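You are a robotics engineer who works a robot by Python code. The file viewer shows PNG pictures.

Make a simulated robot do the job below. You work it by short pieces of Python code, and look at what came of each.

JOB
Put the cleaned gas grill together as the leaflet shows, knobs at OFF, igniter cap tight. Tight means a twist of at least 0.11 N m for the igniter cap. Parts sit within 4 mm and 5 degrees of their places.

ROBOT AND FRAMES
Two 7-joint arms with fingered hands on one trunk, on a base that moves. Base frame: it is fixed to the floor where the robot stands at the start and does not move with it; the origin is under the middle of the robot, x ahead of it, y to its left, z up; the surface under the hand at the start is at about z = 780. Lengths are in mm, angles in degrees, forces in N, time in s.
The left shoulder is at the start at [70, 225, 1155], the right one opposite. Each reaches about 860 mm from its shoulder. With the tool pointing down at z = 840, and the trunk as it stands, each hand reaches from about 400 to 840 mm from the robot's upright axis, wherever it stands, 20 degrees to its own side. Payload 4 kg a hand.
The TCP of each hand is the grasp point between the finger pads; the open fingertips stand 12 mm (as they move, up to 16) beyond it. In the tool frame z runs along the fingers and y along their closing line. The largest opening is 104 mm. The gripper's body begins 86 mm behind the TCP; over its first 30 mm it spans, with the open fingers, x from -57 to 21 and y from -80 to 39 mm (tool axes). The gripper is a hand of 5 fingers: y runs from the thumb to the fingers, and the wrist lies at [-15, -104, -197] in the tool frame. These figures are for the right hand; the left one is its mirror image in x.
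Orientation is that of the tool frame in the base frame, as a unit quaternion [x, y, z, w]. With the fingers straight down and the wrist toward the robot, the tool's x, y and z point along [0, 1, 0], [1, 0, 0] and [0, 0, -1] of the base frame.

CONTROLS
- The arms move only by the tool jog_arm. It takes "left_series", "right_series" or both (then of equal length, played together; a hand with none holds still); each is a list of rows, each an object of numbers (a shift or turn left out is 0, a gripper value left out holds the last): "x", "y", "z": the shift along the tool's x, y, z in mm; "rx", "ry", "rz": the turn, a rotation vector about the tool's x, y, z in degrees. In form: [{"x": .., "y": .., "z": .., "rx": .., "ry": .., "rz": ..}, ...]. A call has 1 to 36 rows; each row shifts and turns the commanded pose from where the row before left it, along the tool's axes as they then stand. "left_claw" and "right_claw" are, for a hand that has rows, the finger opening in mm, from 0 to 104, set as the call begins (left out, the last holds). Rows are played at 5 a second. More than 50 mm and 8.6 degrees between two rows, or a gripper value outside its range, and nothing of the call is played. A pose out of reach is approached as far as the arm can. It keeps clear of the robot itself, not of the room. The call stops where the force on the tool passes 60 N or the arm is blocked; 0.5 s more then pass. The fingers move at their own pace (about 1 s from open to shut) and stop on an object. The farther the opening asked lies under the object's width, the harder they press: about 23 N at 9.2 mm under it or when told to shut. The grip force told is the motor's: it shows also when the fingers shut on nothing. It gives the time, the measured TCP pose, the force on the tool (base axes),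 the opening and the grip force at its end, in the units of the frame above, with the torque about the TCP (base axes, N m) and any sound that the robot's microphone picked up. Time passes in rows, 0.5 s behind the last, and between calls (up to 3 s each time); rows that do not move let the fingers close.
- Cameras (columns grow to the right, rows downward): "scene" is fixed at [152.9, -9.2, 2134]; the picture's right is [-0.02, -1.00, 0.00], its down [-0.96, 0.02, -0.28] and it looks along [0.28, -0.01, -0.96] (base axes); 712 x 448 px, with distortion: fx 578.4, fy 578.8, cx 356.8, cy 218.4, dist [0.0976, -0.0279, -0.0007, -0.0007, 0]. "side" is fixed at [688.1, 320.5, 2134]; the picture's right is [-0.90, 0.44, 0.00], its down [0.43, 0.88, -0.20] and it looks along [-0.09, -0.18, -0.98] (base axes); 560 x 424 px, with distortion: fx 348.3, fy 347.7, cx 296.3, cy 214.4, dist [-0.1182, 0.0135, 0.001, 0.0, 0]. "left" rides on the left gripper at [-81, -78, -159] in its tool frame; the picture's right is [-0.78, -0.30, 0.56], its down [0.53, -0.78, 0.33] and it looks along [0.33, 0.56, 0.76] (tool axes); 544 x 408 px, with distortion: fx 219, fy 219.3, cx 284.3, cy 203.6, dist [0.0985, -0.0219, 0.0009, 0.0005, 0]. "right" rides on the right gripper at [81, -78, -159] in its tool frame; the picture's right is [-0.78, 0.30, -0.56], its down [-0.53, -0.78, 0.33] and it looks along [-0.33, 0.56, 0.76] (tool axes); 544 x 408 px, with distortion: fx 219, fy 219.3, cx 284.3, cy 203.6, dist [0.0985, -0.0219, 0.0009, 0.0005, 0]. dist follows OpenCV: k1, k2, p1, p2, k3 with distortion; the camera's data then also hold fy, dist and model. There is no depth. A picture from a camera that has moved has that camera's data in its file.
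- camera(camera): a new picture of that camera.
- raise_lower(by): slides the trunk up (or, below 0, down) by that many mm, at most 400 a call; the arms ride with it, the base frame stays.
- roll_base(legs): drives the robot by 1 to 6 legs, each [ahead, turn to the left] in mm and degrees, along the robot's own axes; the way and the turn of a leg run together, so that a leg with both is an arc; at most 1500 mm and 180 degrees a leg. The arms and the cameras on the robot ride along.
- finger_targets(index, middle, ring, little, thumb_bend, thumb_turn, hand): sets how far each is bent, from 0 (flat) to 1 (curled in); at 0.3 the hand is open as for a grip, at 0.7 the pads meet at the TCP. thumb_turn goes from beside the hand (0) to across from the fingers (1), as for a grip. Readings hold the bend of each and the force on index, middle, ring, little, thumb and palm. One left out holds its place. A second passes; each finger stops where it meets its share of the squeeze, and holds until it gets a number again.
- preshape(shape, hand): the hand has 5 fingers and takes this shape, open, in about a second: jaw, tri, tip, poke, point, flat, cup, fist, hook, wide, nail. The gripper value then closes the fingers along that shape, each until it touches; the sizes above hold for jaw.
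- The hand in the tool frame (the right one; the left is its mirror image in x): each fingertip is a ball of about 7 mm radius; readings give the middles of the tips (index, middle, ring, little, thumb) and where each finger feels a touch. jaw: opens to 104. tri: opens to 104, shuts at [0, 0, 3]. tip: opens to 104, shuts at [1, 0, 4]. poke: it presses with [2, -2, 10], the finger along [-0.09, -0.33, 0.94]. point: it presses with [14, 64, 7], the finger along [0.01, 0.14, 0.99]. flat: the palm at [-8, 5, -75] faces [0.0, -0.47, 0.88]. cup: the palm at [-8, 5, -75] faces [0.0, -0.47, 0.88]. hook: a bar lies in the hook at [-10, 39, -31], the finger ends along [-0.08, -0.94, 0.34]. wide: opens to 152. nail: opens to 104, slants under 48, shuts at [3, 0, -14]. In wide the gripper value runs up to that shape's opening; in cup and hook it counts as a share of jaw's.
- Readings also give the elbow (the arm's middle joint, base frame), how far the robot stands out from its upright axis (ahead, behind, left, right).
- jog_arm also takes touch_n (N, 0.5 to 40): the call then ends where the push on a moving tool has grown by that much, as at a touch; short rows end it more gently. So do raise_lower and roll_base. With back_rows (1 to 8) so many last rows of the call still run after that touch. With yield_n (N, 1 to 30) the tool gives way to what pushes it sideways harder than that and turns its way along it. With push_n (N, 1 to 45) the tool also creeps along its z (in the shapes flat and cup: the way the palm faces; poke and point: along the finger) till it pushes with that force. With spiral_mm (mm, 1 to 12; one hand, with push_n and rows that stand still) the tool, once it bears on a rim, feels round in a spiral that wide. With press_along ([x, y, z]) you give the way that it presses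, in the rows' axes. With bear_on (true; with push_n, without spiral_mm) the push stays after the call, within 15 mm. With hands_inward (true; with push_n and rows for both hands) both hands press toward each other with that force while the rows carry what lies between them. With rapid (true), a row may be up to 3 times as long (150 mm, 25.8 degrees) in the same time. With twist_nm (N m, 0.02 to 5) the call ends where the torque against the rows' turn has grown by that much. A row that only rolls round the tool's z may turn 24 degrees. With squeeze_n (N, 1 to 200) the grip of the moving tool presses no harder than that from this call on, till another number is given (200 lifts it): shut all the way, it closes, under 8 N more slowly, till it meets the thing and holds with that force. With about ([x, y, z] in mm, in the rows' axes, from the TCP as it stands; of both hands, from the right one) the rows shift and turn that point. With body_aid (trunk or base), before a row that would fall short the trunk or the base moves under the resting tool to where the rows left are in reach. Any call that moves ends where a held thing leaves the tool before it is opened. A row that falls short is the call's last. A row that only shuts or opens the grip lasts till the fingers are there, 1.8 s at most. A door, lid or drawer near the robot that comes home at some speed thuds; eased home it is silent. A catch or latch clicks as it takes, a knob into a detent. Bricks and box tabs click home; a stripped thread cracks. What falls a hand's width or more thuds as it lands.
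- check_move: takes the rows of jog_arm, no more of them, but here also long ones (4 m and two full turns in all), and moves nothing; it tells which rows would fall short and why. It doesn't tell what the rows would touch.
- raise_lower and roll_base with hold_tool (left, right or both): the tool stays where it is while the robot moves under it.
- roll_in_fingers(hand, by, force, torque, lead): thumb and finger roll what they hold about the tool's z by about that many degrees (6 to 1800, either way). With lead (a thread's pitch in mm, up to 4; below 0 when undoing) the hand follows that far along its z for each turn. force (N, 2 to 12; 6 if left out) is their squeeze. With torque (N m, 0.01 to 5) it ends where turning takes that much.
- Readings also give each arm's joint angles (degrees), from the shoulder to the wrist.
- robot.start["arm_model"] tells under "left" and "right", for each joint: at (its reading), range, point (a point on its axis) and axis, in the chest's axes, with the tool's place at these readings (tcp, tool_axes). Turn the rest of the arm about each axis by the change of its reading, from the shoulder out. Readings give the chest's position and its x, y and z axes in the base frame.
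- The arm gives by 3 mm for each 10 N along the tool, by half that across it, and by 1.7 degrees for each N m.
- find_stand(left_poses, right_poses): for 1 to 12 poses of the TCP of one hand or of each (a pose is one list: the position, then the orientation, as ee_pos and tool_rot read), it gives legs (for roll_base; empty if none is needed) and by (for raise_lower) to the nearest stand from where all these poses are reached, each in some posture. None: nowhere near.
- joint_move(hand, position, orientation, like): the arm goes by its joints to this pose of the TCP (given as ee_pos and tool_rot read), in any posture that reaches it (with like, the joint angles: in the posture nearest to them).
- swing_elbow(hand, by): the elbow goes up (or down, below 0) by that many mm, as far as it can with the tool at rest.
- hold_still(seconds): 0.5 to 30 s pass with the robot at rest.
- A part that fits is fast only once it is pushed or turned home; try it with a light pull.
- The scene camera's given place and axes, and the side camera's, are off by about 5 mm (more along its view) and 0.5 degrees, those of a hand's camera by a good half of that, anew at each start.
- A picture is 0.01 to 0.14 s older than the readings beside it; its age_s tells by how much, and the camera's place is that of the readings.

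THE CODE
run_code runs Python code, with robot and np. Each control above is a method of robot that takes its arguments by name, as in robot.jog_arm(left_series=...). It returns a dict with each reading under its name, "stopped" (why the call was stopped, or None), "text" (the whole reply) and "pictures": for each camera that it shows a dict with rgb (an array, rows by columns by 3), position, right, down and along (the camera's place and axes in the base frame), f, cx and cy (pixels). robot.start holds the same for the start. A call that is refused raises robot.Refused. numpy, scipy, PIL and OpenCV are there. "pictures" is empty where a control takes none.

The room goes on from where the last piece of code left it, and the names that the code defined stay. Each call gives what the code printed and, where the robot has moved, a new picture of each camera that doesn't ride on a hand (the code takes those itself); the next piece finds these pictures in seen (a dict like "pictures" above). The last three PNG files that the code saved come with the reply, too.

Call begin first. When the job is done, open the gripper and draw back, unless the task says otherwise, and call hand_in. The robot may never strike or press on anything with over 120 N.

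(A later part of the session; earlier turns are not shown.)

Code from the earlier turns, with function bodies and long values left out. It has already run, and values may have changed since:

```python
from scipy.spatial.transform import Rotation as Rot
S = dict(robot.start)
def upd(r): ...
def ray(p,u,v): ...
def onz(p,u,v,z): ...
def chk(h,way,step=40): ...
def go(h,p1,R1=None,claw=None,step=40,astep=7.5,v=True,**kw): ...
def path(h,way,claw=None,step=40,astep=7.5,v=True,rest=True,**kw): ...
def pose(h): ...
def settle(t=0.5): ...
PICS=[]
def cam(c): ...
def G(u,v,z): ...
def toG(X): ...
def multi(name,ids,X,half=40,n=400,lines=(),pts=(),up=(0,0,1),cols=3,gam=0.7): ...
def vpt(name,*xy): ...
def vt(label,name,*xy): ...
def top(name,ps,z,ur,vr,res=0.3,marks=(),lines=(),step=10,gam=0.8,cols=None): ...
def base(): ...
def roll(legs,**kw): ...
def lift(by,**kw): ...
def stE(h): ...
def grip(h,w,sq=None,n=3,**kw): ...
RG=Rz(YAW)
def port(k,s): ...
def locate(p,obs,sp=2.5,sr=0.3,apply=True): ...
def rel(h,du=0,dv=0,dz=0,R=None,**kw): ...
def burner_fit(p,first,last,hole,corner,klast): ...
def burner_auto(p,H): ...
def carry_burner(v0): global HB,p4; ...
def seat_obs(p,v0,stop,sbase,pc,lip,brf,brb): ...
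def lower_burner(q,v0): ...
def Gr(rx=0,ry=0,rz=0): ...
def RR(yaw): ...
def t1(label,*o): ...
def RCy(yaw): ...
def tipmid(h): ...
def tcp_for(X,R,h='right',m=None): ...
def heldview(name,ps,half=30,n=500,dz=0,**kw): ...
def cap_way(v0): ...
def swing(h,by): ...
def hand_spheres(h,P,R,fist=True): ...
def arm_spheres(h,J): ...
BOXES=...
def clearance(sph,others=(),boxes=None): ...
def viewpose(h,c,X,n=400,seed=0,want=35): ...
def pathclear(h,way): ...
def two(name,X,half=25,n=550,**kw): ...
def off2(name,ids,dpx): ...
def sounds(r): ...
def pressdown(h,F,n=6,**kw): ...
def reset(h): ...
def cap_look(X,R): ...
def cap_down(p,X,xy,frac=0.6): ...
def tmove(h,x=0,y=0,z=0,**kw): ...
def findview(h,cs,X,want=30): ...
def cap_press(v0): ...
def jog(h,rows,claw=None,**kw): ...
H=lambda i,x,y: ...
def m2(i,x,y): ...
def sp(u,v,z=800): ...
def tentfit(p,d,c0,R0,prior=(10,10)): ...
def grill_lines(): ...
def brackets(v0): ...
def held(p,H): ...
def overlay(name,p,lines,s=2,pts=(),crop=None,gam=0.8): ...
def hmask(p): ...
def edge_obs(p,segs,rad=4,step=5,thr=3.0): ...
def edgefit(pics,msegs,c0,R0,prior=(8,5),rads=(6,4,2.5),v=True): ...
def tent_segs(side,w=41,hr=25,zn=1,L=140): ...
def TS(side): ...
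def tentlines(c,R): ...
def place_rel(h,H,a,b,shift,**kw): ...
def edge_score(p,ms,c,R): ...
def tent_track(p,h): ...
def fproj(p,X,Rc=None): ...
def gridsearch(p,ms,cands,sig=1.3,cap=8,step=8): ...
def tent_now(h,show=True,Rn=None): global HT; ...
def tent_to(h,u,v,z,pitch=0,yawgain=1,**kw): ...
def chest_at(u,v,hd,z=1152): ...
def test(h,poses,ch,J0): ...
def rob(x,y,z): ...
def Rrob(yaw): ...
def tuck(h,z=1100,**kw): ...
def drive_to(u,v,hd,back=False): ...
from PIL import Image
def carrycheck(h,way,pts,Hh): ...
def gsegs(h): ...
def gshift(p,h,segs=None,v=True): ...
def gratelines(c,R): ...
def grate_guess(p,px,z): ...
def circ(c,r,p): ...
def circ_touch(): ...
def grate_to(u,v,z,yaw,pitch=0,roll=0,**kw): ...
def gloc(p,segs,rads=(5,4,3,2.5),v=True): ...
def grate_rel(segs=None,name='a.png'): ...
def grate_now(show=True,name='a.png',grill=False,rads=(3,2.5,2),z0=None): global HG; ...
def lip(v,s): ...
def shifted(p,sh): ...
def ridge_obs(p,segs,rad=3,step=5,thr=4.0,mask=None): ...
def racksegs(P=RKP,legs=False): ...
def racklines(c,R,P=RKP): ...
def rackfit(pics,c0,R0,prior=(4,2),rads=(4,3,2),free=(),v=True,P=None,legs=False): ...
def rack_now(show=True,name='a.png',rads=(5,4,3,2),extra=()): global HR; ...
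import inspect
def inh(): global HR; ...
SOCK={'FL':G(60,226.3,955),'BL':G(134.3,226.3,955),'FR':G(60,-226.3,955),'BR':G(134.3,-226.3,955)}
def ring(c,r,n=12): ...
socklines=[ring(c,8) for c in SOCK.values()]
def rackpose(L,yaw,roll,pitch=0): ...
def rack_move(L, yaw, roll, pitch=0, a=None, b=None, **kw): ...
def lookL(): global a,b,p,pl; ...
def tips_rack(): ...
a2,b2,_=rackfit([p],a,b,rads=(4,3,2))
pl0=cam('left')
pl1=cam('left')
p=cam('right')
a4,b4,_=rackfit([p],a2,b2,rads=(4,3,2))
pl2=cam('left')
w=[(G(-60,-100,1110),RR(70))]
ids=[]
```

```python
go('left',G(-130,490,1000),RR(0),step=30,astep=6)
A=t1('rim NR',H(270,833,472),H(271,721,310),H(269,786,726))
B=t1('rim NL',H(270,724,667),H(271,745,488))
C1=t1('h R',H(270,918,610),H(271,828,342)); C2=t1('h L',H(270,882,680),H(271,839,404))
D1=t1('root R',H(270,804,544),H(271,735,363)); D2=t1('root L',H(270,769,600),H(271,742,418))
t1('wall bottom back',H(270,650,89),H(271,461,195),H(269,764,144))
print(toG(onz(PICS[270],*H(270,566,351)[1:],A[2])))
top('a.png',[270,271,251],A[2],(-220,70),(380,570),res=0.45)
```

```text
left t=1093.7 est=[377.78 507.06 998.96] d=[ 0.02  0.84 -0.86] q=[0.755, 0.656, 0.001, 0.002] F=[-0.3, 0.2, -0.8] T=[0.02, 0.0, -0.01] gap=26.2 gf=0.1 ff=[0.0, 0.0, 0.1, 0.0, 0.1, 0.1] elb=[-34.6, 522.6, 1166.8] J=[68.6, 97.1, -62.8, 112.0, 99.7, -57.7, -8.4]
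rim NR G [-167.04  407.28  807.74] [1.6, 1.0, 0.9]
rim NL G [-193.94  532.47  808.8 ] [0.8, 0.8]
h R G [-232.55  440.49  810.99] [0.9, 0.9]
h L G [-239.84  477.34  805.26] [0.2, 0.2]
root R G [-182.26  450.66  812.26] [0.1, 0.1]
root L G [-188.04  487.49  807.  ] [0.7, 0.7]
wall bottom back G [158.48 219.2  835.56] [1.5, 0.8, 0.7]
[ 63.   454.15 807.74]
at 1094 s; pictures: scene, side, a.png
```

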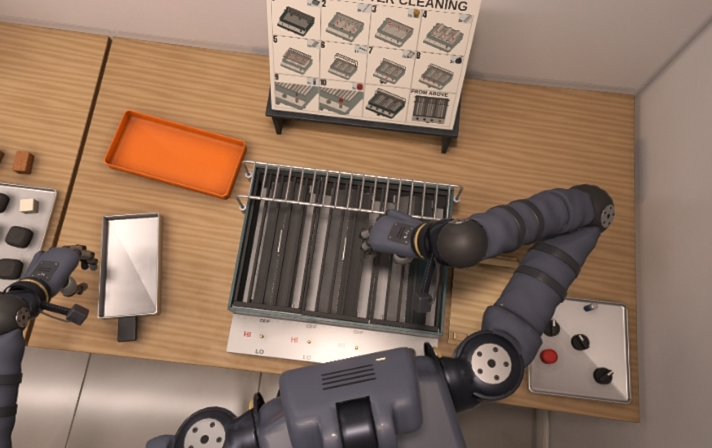

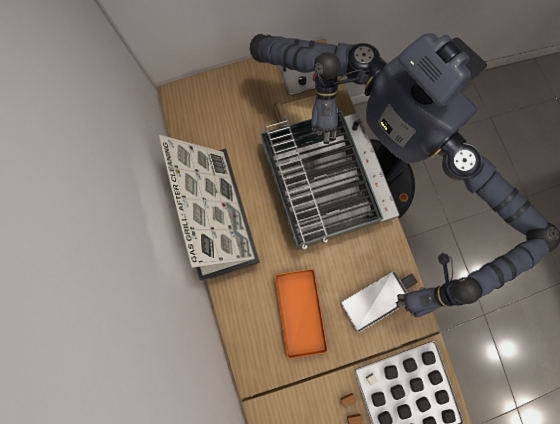

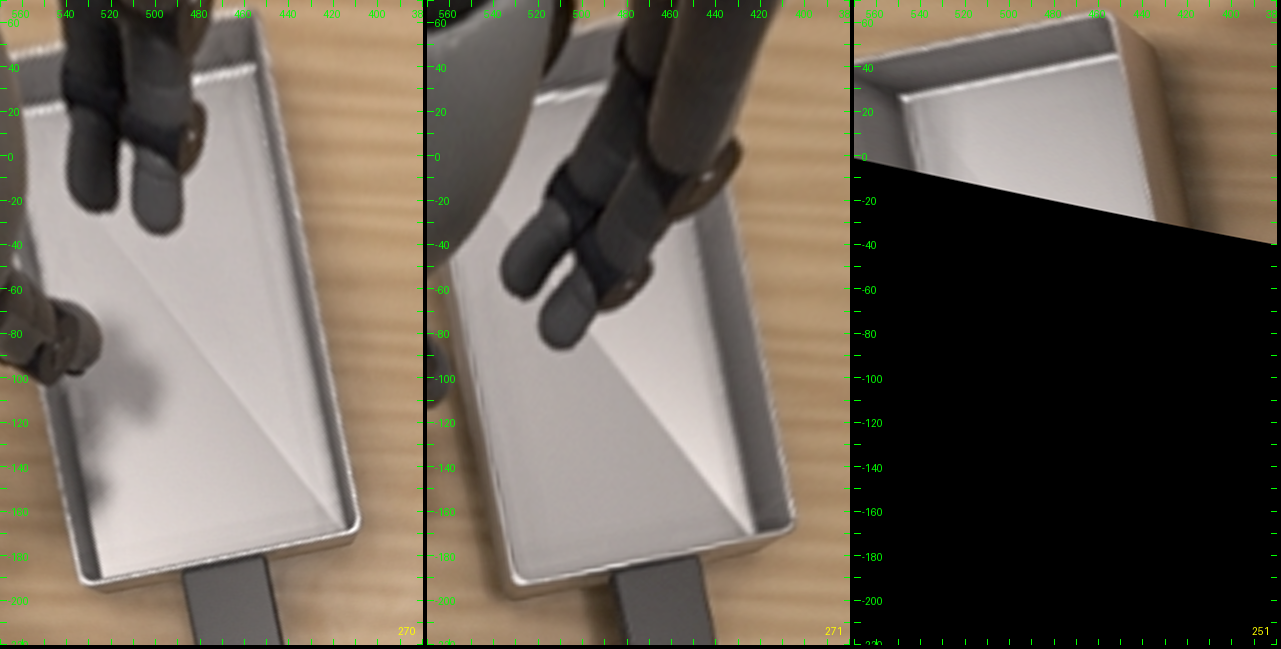

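```python
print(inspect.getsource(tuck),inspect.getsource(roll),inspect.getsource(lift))
w=(rob(490,-30,1100),Rrob(45)); print(toG(w[0]),pathclear('right',[w]),chk('right',[w])[:80])
w2=(rob(430,330,1100),Rrob(-30)); print(toG(w2[0]),pathclear('left',[w2]),chk('left',[w2])[:80])
go('right',*w,step=30,astep=6); stE('right'); go('left',*w2,step=30,astep=6); stE('left'); print(base())
```

```text
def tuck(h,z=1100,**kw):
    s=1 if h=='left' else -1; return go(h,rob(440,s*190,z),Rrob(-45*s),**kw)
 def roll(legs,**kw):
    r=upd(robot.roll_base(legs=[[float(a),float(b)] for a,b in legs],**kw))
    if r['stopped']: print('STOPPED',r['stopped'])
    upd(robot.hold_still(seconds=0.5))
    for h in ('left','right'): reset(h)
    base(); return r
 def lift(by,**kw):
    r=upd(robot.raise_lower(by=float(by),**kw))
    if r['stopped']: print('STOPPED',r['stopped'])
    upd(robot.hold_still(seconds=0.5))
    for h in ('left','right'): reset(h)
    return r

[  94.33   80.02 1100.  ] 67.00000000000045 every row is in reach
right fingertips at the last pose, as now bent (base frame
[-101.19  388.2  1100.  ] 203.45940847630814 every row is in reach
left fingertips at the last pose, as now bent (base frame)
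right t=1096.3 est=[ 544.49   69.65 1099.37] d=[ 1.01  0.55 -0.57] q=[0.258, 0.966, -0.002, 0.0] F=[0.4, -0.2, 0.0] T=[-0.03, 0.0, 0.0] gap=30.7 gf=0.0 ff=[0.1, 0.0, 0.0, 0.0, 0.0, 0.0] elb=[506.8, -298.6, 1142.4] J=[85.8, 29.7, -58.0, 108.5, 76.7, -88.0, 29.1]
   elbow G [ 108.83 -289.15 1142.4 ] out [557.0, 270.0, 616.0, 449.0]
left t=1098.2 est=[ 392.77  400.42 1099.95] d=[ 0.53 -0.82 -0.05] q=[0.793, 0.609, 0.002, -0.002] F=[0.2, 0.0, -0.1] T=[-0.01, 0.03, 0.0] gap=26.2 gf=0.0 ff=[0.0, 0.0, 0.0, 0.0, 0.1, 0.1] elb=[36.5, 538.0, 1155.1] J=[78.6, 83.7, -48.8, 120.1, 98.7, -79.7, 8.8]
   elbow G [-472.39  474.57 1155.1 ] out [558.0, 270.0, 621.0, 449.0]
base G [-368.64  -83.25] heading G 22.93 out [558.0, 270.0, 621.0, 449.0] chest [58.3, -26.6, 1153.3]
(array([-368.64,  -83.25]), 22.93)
at 1098 s; pictures: scene, side
```

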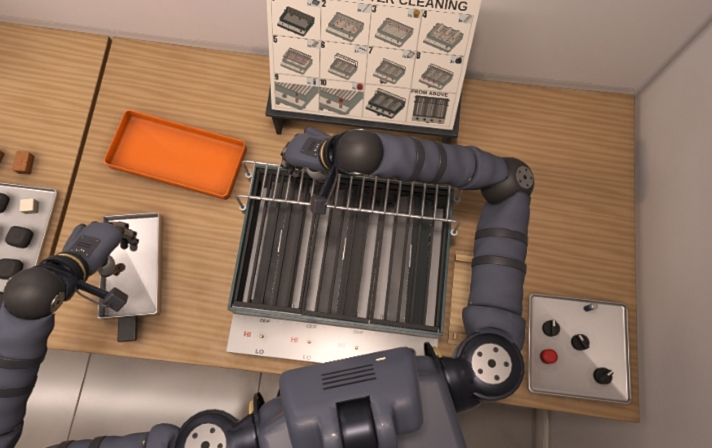

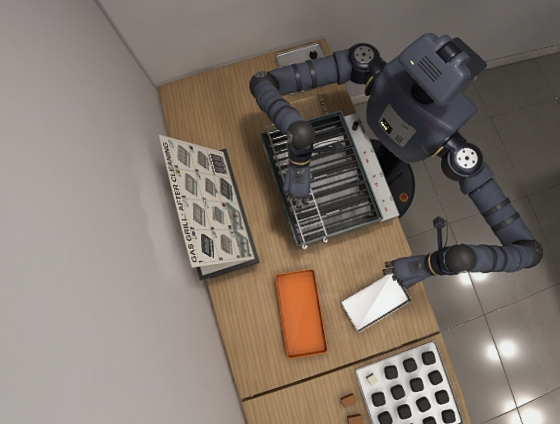

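```python
roll([[-50,0],[0,-40],[-450,0]]); stE('right'); stE('left')
```

```text
base G [-842.44   26.73] heading G -16.97 out [557.0, 270.0, 621.0, 449.0] chest [-395.4, 148.6, 1152.7]
   elbow G [-607.4  -434.96 1142.7 ] out [557.0, 270.0, 621.0, 449.0]
   elbow G [-567.04  521.25 1155.2 ] out [557.0, 270.0, 621.0, 449.0]
at 1104 s; pictures: scene, side
```

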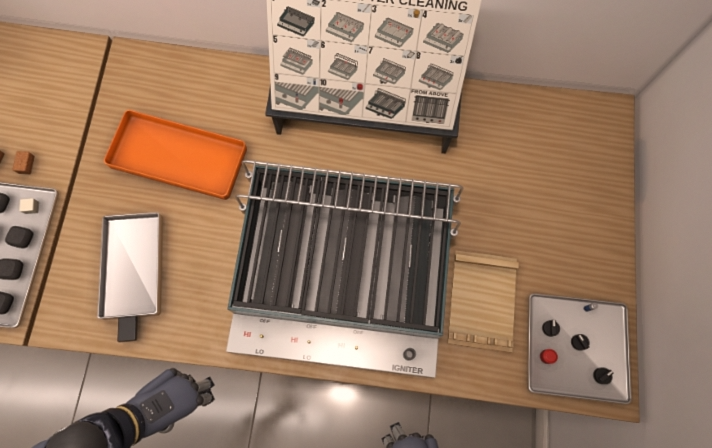

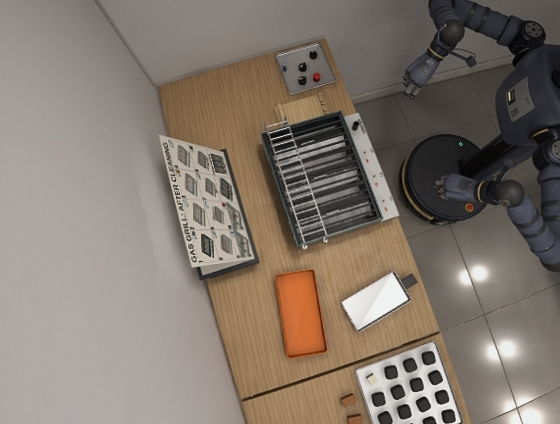

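```python
roll([[0,17]])
vp=findview('right',[G(-480,0,825),G(-500,-40,830),G(-520,-60,840),G(-450,-100,830)],G(-200,0,815),want=35)
```

```text
base G [-844.46   27.46] heading G 0.02999999999999936 out [557.0, 270.0, 621.0, 449.0] chest [-395.1, 146.6, 1152.7]
view [-344.88 -136.43  812.92] turn 68 clear 68 236 [207.  64.] [  57.94   31.12 -109.95  114.25  -26.03 -109.78   81.75]
[-480.    0.  825.] 68.16031276932348 every row is in reach
right fingertips at the last pose, as now bent (base frame): [[100.0, -79.0, 8
at 1106 s; pictures: scene, side
```

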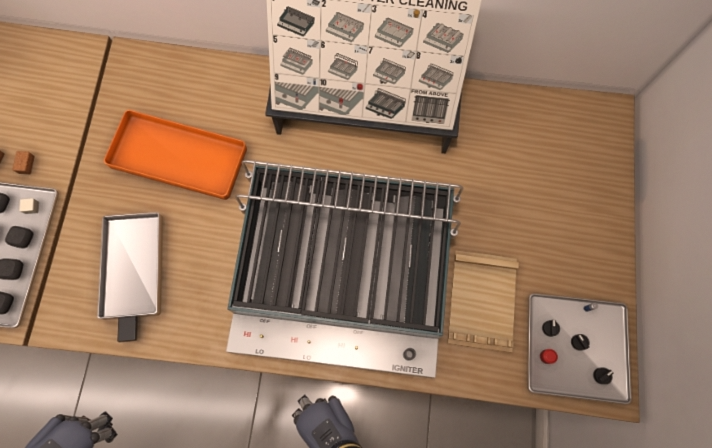

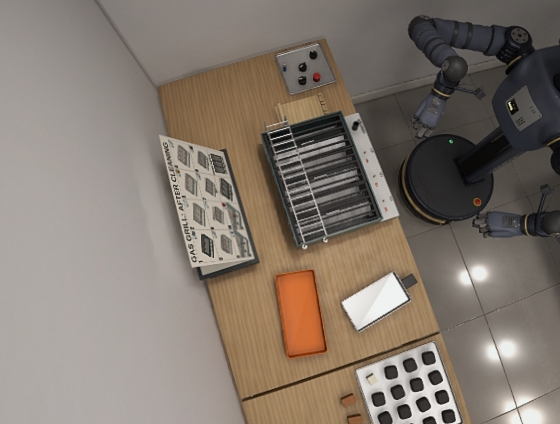

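```python
go('right',*vp,step=30,astep=6); settle(); stE('right'); i1=cam('right')['id']
def big(n,i,gam=0.6): Image.fromarray((255*(np.asarray(PICS[i]['rgb'])/255.)**gam).astype(np.uint8)).resize((1088,816),Image.BICUBIC).save(n)
big('a.png',i1); multi('b.png',[i1],G(-200,0,815),130,n=900,gam=0.5); print(i1)
```

```text
right t=1109.8 est=[ 76.74 -83.8  813.95] d=[-0.94  0.5   0.55] q=[0.686, 0.584, -0.006, 0.434] F=[-0.3, -0.9, -0.4] T=[-0.03, -0.01, 0.01] gap=30.7 gf=0.1 ff=[0.0, 0.0, 0.0, 0.0, 0.0, 0.1] elb=[-164.1, -277.5, 966.5] J=[50.6, 33.0, -101.4, 114.8, -32.1, -106.7, 75.0]
   elbow G [-558.56 -360.81  966.5 ] out [534.0, 270.0, 621.0, 456.0]
272
at 1110 s; pictures: scene, side, a.png, b.png
```

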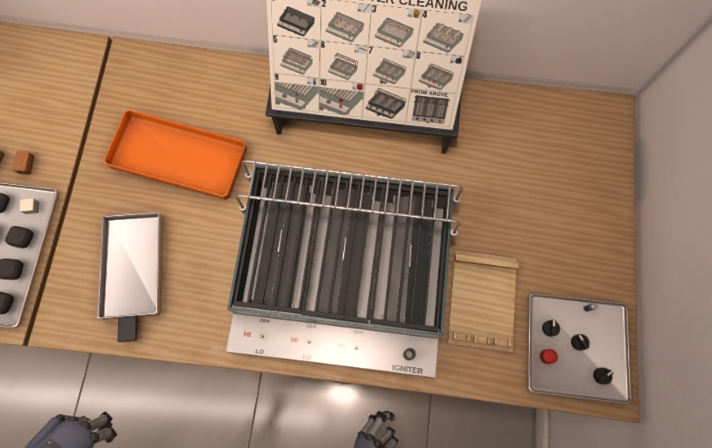

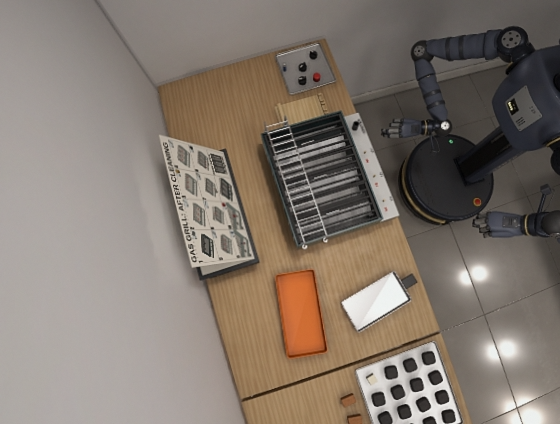

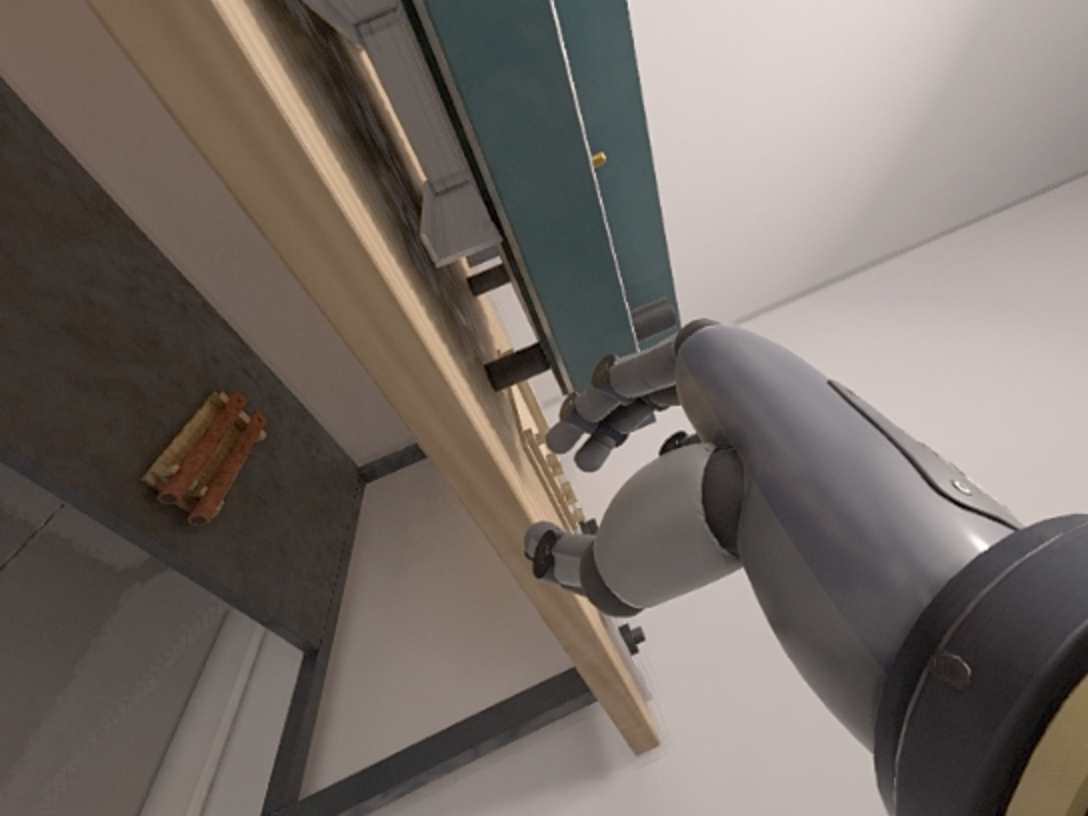

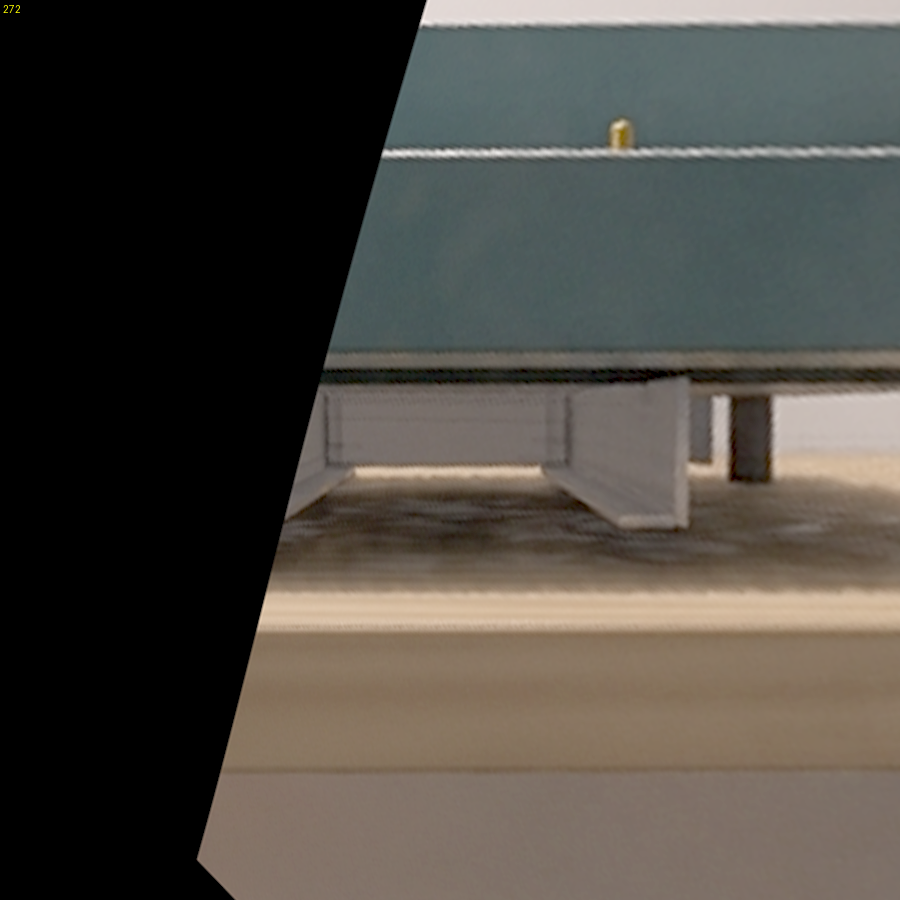

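```python
rel('right',15,75,0,step=25); settle(); i2=cam('right')['id']
rel('right',0,70,20,step=25); settle(); i3=cam('right')['id']
multi('b.png',[i1,i2,i3],G(-200,0,815),95,n=660,gam=0.5,cols=2); print(i1,i2,i3); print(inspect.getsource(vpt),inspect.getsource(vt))
```

```text
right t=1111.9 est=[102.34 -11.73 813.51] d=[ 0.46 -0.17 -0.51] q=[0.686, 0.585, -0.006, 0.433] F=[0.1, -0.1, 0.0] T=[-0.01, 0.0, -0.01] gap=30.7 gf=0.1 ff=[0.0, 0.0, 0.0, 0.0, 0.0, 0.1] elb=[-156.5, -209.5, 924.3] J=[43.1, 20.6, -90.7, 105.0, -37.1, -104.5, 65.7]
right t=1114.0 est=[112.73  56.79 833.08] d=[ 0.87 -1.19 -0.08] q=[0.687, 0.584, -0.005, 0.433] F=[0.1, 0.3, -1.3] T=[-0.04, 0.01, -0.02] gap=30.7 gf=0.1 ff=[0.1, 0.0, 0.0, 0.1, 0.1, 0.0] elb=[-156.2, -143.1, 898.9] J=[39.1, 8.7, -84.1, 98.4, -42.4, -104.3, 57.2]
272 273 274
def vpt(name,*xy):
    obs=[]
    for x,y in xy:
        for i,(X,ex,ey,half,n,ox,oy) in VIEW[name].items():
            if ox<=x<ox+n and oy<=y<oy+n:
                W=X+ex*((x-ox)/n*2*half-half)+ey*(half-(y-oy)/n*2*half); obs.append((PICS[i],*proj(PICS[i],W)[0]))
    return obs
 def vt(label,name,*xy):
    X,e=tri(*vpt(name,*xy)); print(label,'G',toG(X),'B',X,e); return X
at 1114 s; pictures: scene, side, b.png
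```

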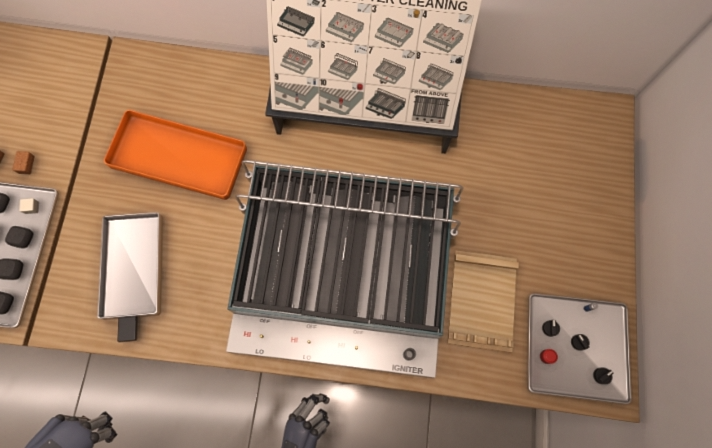

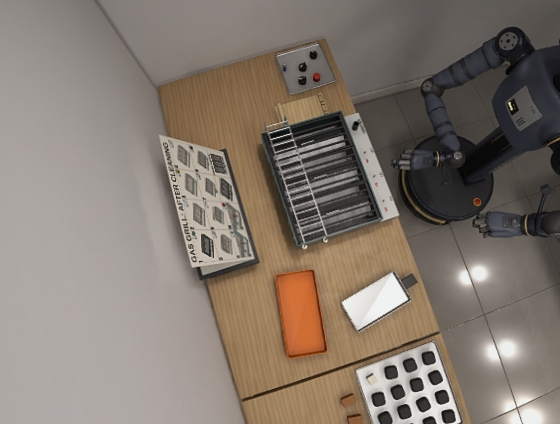

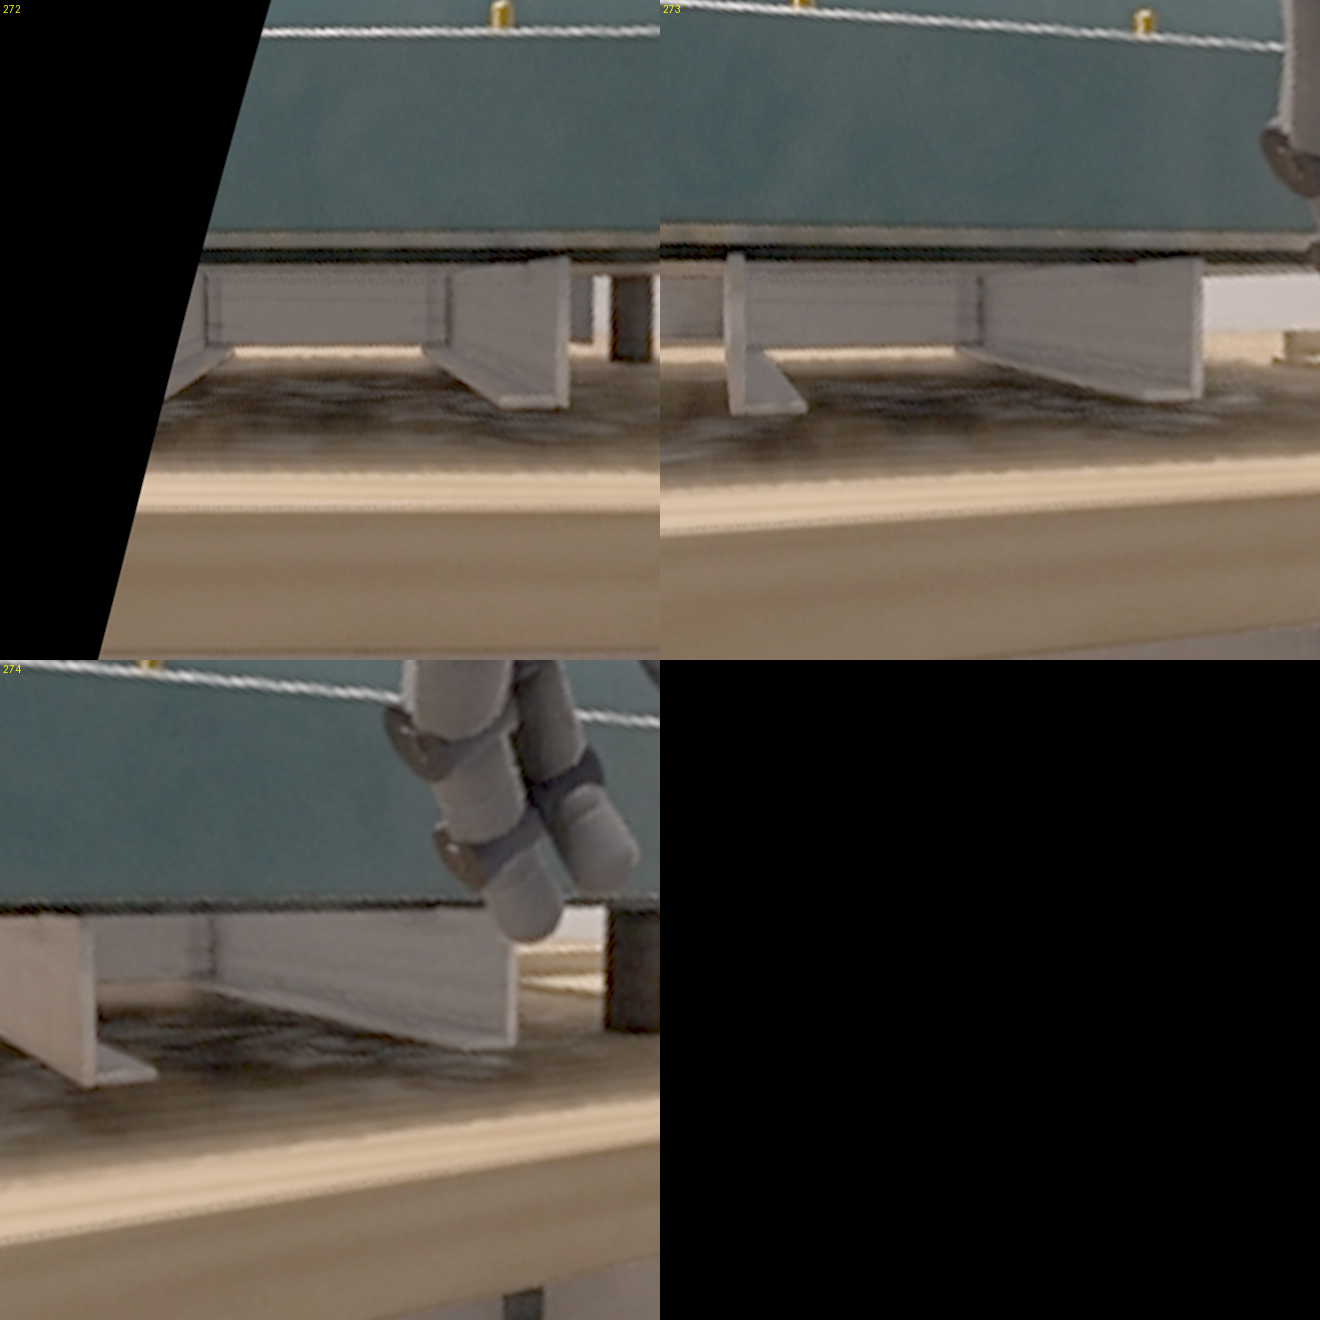

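```python
vt('R outer bottom','b.png',(569,408),(1202,399),(516,1047))
vt('R flange tip','b.png',(500,403),(1138,397),(457,1046))
vt('R top inner','b.png',(557,257),(1191,258))
vt('L flange tip bottom','b.png',(807,413),(157,1079))
vt('L outer bottom','b.png',(731,416),(81,1088))
vt('L inner corner','b.png',(745,404),(95,1074))
vt('R back corner','b.png',(449,340),(980,344),(213,979))
vt('L back','b.png',(207,300),(207,300)) if False else None
for i,xy in ((272,(400,232)),(273,(1000,227)),(274,(300,900))):
    o=vpt('b.png',xy)[0]; pp=o[0]; d=ray(pp,o[1],o[2]); d=d[-1] if isinstance(d,tuple) else d
    c=toG(pp['position']); dg=RG.inv().apply(np.ravel(d)); print(i,c,'panel bottom at u=-243:',c+dg*(-243-c[0])/dg[0])
for i,xy in ((272,(400,32)),(273,(1000,27)),(274,(300,688))):
    o=vpt('b.png',xy)[0]; pp=o[0]; d=ray(pp,o[1],o[2]); d=d[-1] if isinstance(d,tuple) else d
    c=toG(pp['position']); dg=RG.inv().apply(np.ravel(d)); print(i,'panel top at u=-243:',c+dg*(-243-c[0])/dg[0])
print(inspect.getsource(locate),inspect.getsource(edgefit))
```

```text
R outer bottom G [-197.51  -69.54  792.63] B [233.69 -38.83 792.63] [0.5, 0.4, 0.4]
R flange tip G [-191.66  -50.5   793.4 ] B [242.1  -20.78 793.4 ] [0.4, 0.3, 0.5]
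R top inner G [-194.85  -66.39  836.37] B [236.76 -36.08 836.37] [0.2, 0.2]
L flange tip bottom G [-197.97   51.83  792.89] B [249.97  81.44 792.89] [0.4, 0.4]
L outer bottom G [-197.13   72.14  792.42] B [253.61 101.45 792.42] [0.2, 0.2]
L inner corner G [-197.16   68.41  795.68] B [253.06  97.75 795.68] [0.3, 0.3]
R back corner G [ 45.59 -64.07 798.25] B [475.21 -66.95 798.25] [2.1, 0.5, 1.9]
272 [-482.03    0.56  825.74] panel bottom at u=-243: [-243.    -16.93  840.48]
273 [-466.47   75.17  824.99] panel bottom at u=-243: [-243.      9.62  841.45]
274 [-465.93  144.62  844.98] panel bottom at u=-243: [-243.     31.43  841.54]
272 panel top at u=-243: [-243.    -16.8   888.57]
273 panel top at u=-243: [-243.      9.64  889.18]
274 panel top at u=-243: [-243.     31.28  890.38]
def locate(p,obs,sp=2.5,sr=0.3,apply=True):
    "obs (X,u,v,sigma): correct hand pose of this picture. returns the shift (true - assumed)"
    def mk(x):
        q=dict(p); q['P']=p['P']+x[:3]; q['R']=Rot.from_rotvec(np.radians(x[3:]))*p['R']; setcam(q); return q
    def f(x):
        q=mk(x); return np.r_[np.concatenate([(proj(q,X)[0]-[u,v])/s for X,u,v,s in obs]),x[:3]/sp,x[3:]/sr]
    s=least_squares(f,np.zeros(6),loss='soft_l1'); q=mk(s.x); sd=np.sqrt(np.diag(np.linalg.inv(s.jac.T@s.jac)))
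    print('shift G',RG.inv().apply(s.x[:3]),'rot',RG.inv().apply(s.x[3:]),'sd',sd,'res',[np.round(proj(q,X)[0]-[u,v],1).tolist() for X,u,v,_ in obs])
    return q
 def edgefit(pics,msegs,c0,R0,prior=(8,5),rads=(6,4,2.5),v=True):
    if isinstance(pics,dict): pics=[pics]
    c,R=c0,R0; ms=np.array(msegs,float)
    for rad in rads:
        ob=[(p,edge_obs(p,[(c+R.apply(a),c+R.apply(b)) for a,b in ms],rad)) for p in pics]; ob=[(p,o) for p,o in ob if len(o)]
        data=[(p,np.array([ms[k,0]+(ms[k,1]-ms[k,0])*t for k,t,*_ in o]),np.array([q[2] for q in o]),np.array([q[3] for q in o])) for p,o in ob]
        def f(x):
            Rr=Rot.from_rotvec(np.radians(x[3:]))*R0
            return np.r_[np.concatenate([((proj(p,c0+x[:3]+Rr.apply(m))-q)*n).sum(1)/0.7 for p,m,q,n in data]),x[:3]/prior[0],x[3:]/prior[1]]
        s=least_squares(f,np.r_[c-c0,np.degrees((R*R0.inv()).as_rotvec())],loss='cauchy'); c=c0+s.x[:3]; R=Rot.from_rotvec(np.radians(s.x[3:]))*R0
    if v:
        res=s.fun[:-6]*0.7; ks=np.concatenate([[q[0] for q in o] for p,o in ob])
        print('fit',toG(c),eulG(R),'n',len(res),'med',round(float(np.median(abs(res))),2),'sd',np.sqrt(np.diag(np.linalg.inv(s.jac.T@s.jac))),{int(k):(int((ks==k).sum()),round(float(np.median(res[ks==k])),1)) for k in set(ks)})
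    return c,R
at 1114 s; pictures: none, as the robot has not moved
```

```python
RAIL=dict(u0=-196.5,u1=42,vc=1.2,hw=67.3,z=795.7)
w=[(G(-380,-60,900),pose('right')[1]),(rob(470,-120,1100),Rrob(45))]
print(pathclear('right',w),chk('right',w)[:200])
path('right',w,step=30,astep=6); stE('right')
upd(robot.preshape(shape='wide',hand='left')); print(S['left_fingertips'],S['left_finger_gap'],S['left_bend'])
```

```text
80.98097293711822 every row is in reach
right fingertips at the last pose, as now bent (base frame): [[67.0, -17.0, 1097.0], [78.0, -32.0, 1097.0], [65.0, -62.0, 1156.0], [70.0, -71.0, 1163.0], [37.0, -51.0, 1098.0]]
right t=1118.7 est=[  55.98  -37.53 1101.32] d=[ 0.52 -0.47  1.08] q=[0.447, 0.894, 0.001, 0.002] F=[-0.5, 1.0, -0.5] T=[-0.02, -0.02, 0.01] gap=30.7 gf=0.1 ff=[0.0, 0.1, 0.0, 0.0, 0.0, 0.0] elb=[-103.7, -260.1, 1042.1] J=[64.3, 26.6, -24.4, 116.6, 69.2, -112.3, 17.2]
   elbow G [-501.14 -335.24 1042.1 ] out [534.0, 270.0, 621.0, 439.0]
[[-6.3, 80.9, -13.3], [11.0, 80.2, -10.7], [28.9, 74.1, -12.5], [43.8, 68.4, -27.4], [1.1, -81.0, -13.4]] 148.1 [0.15, 0.17, 0.2, 0.15, 0.0, 1.0]
at 1120 s; pictures: scene, side
```

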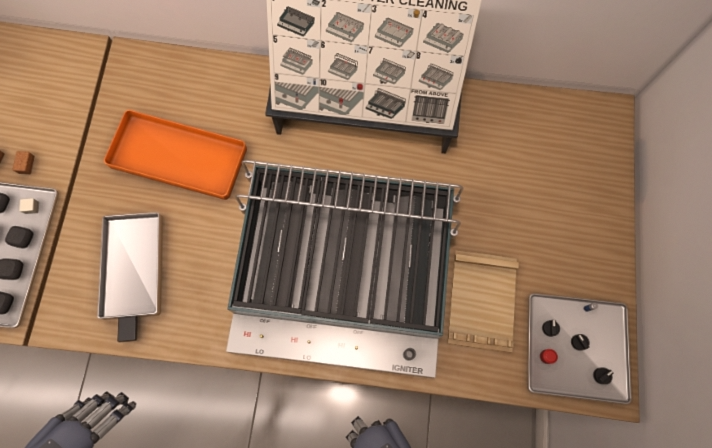

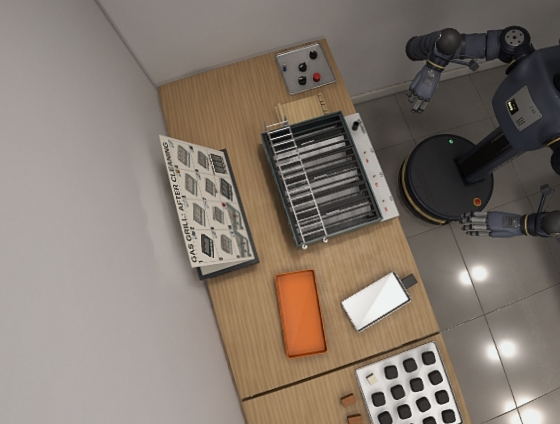

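```python
for w_ in (135,125,115,152):
    jog('left',[{'z':0}]*3,claw=w_); print(w_,S['left_fingertips'],S['left_finger_gap'])
roll([[0,25],[330,0]]); stE('left'); stE('right')
w=[(G(-75,495,930),RR(-78.5))]; print(pathclear('left',w),chk('left',w+[(G(-75,495,785),RR(-78.5))])[:300])
test('left',[w[0],(G(-75,495,785),RR(-78.5))],None,S['left_joint angles'])
```

```text
135 [[-5.9, 74.0, -7.2], [11.7, 75.4, -6.0], [27.1, 75.2, -9.9], [42.9, 71.8, -30.4], [1.0, -73.8, -7.8]] 134.1
125 [[-5.8, 67.8, -3.3], [10.7, 68.6, -1.5], [26.7, 69.6, -5.9], [42.4, 66.8, -26.1], [0.2, -68.8, -3.6]] 124.3
115 [[-5.6, 64.6, -0.8], [10.7, 64.4, 1.1], [26.6, 64.4, -2.8], [43.4, 63.0, -22.7], [-0.1, -65.0, -1.4]] 116.2
152 [[-6.2, 81.9, -14.5], [10.9, 82.4, -13.1], [27.9, 83.4, -17.5], [45.6, 78.3, -39.0], [0.0, -84.1, -15.2]] 152.0
base G [-554.67  170.81] heading G 25.93 out [534.0, 270.0, 621.0, 439.0] chest [-88.0, 248.5, 1154.5]
   elbow G [-686.38  720.6  1154.8 ] out [534.0, 270.0, 621.0, 439.0]
   elbow G [ -83.13   -7.74 1039.6 ] out [534.0, 270.0, 621.0, 439.0]
136.99999999999977 every row is in reach
left fingertips at the last pose, as now bent (base frame): [[431.0, 421.0, 800.0], [448.0, 421.0, 799.0], [464.0, 421.0, 803.0], [483.0, 428.0, 823.0], [427.0, 587.0, 801.0]]
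    [-75. 495. 930.] err 0.0 [ 72.  26. -61.  70. 101. -87. -64.] elb [-383.  645. 1067.]
    [-75. 495. 785.] err 0.0 [ 60.  22. -65.  61.  96. -77. -77.] elb [-390.  621. 1008.]
at 1130 s; pictures: scene, side
```

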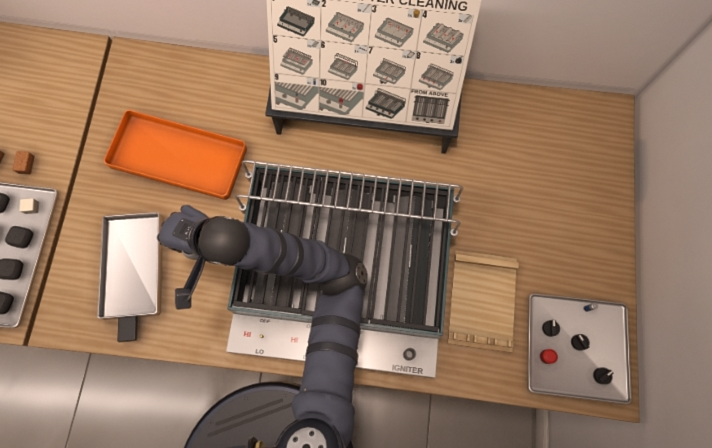

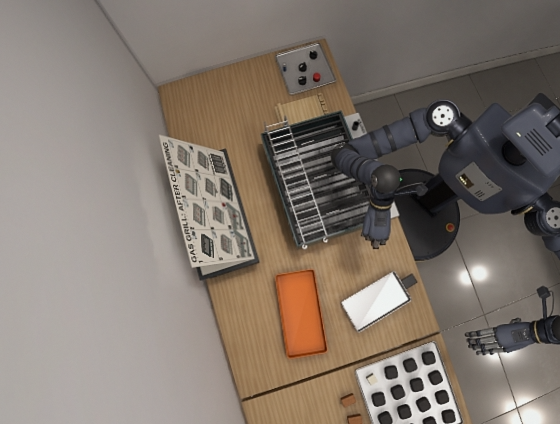

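```python
swing('right',110)
Rg=RG*Rot.from_euler('z',11.5,degrees=True)*Rot.from_euler('y',-10,degrees=True)*RG.inv()*RR(-90)
print(RG.inv().apply(Rg.apply([0,0,1])),RG.inv().apply(Rg.apply([0,1,0])))
w=[(G(-80,492,900),Rg)]; print(pathclear('left',w),chk('left',w)[:100]); test('left',[w[0],(G(-80,492,788),Rg)],None,S['left_joint angles'])
go('left',*w[0],step=30,astep=6); settle(); stE('left'); stE('right'); pl=cam('left')
def traysegs(L=117.5,W=64,hl=53,hw=19,hz=-1):
    return [((-L+5,s*W,0),(L-5,s*W,0)) for s in (1,-1)]+[((s*L,-W+5,0),(s*L,W-5,0)) for s in (1,-1)]+[((-L-hl+3,s*hw,hz),(-L-4,s*hw,hz)) for s in (1,-1)]+[((-L-hl,-hw+3,hz),(-L-hl,hw-3,hz))]
def traylines(c,R,**k): return [[c+R.apply(q) for q in s] for s in traysegs(**k)]
c0=G(-180.5,469.9,808.3)+RG.apply([117.5*np.cos(np.radians(11.5)),117.5*np.sin(np.radians(11.5)),0]); R0=RG*Rot.from_euler('z',11.5,degrees=True)
overlay('a.png',pl,traylines(c0,R0)); print(pl['id'])
```

```text
right t=1132.0 est=[ 402.2  278.2 1101.8] d=[0.2 0.  0. ] q=[0.235, 0.972, 0.001, 0.001] F=[0.7, 1.0, -0.1] T=[0.0, 0.0, 0.0] gap=30.7 gf=0.0 ff=[0.0, 0.1, 0.1, 0.0, 0.0, 0.0] elb=[345.1, -91.4, 1150.7] J=[86.8, 47.5, -57.1, 116.5, 86.8, -84.2, 23.3]
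   elbow G [ -79.91 -106.24 1150.7 ] out [534.0, 270.0, 621.0, 533.0]
[ 0.17  0.03 -0.98] [ 0.2  -0.98  0.  ]
108.92107155055294 every row is in reach
left fingertips at the last pose, as now bent (base frame): [[424.0, 419.0, 91
    [-80. 492. 900.] err 0.0 [ 67.  32. -63.  82.  97. -75. -66.] elb [-418.  665. 1048.]
    [-80. 492. 788.] err 0.0 [ 58.  30. -66.  75.  94. -66. -75.] elb [-425.  647. 1002.]
left t=1136.0 est=[427.34 501.92 899.59] d=[-0.14  0.58 -0.29] q=[0.996, 0.032, 0.086, -0.003] F=[-0.6, 0.2, -0.3] T=[0.0, 0.0, -0.02] gap=152.0 gf=0.1 ff=[0.0, 0.1, 0.1, 0.1, 0.1, 0.1] elb=[116.7, 719.3, 1049.4] J=[67.5, 32.5, -64.3, 81.9, 97.8, -74.0, -65.8]
   elbow G [-417.97  665.2  1049.4 ] out [628.0, 270.0, 467.0, 533.0]
   elbow G [ -83.51 -106.44 1151.1 ] out [628.0, 270.0, 467.0, 533.0]
275
at 1137 s; pictures: scene, side, a.png
```

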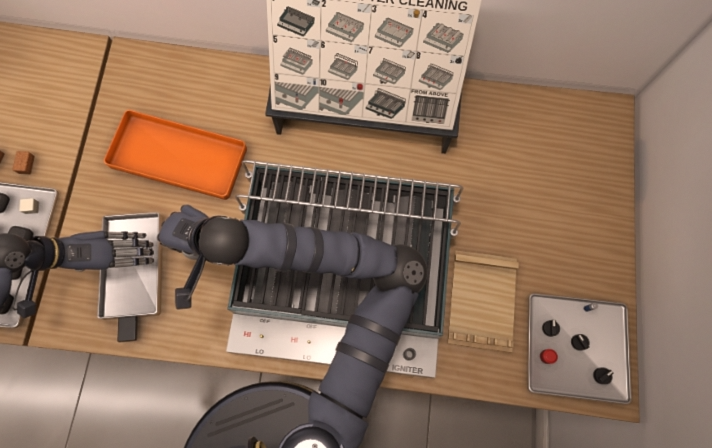

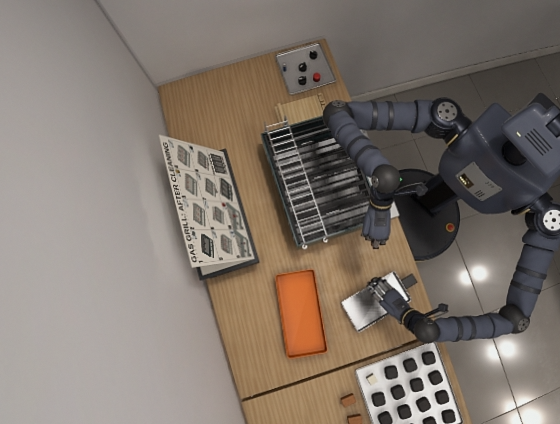

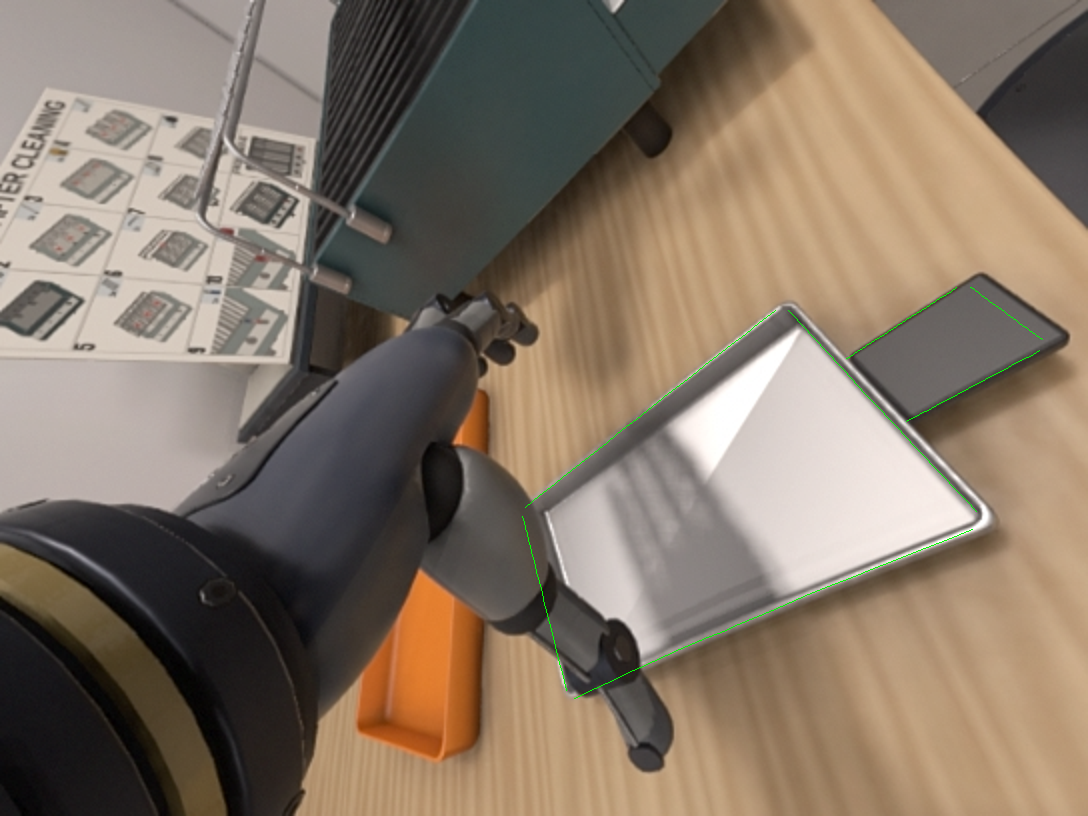

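```python
c0=c0+R0.apply([-2.5,0,0]); Pg=c0+R0.apply([-20,0,0]); Pg[2]=815
go('left',Pg,Rg,step=12,touch_n=5); settle(); pl=cam('left'); pr=cam('right')
overlay('a.png',pl,traylines(c0,R0,L=118.5,W=65,hl=56)); overlay('b.png',pr,traylines(c0,R0,L=118.5,W=65,hl=56)); print(pl['id'],pr['id'])
P,R=pose('left'); print(R0.inv().apply(P+R.apply(np.array(S['left_fingertips']))-c0).round(1))
```

```text
left t=1141.5 est=[420.23 499.82 815.36] d=[0.57 0.98 0.44] q=[0.996, 0.032, 0.086, -0.003] F=[0.5, 0.1, -0.4] T=[0.0, -0.04, -0.01] gap=152.0 gf=0.1 ff=[0.0, 0.0, 0.0, 0.0, 0.0, 0.0] elb=[102.0, 712.0, 1013.1] J=[59.3, 31.7, -65.6, 79.4, 94.0, -67.8, -71.6]
276 277
[[-28.1 -81.1  20.3]
 [-11.  -81.6  21.8]
 [  5.  -82.6  29.1]
 [ 18.7 -77.5  53.4]
 [-22.2  84.9  22. ]]
at 1142 s; pictures: scene, side, a.png, b.png
```

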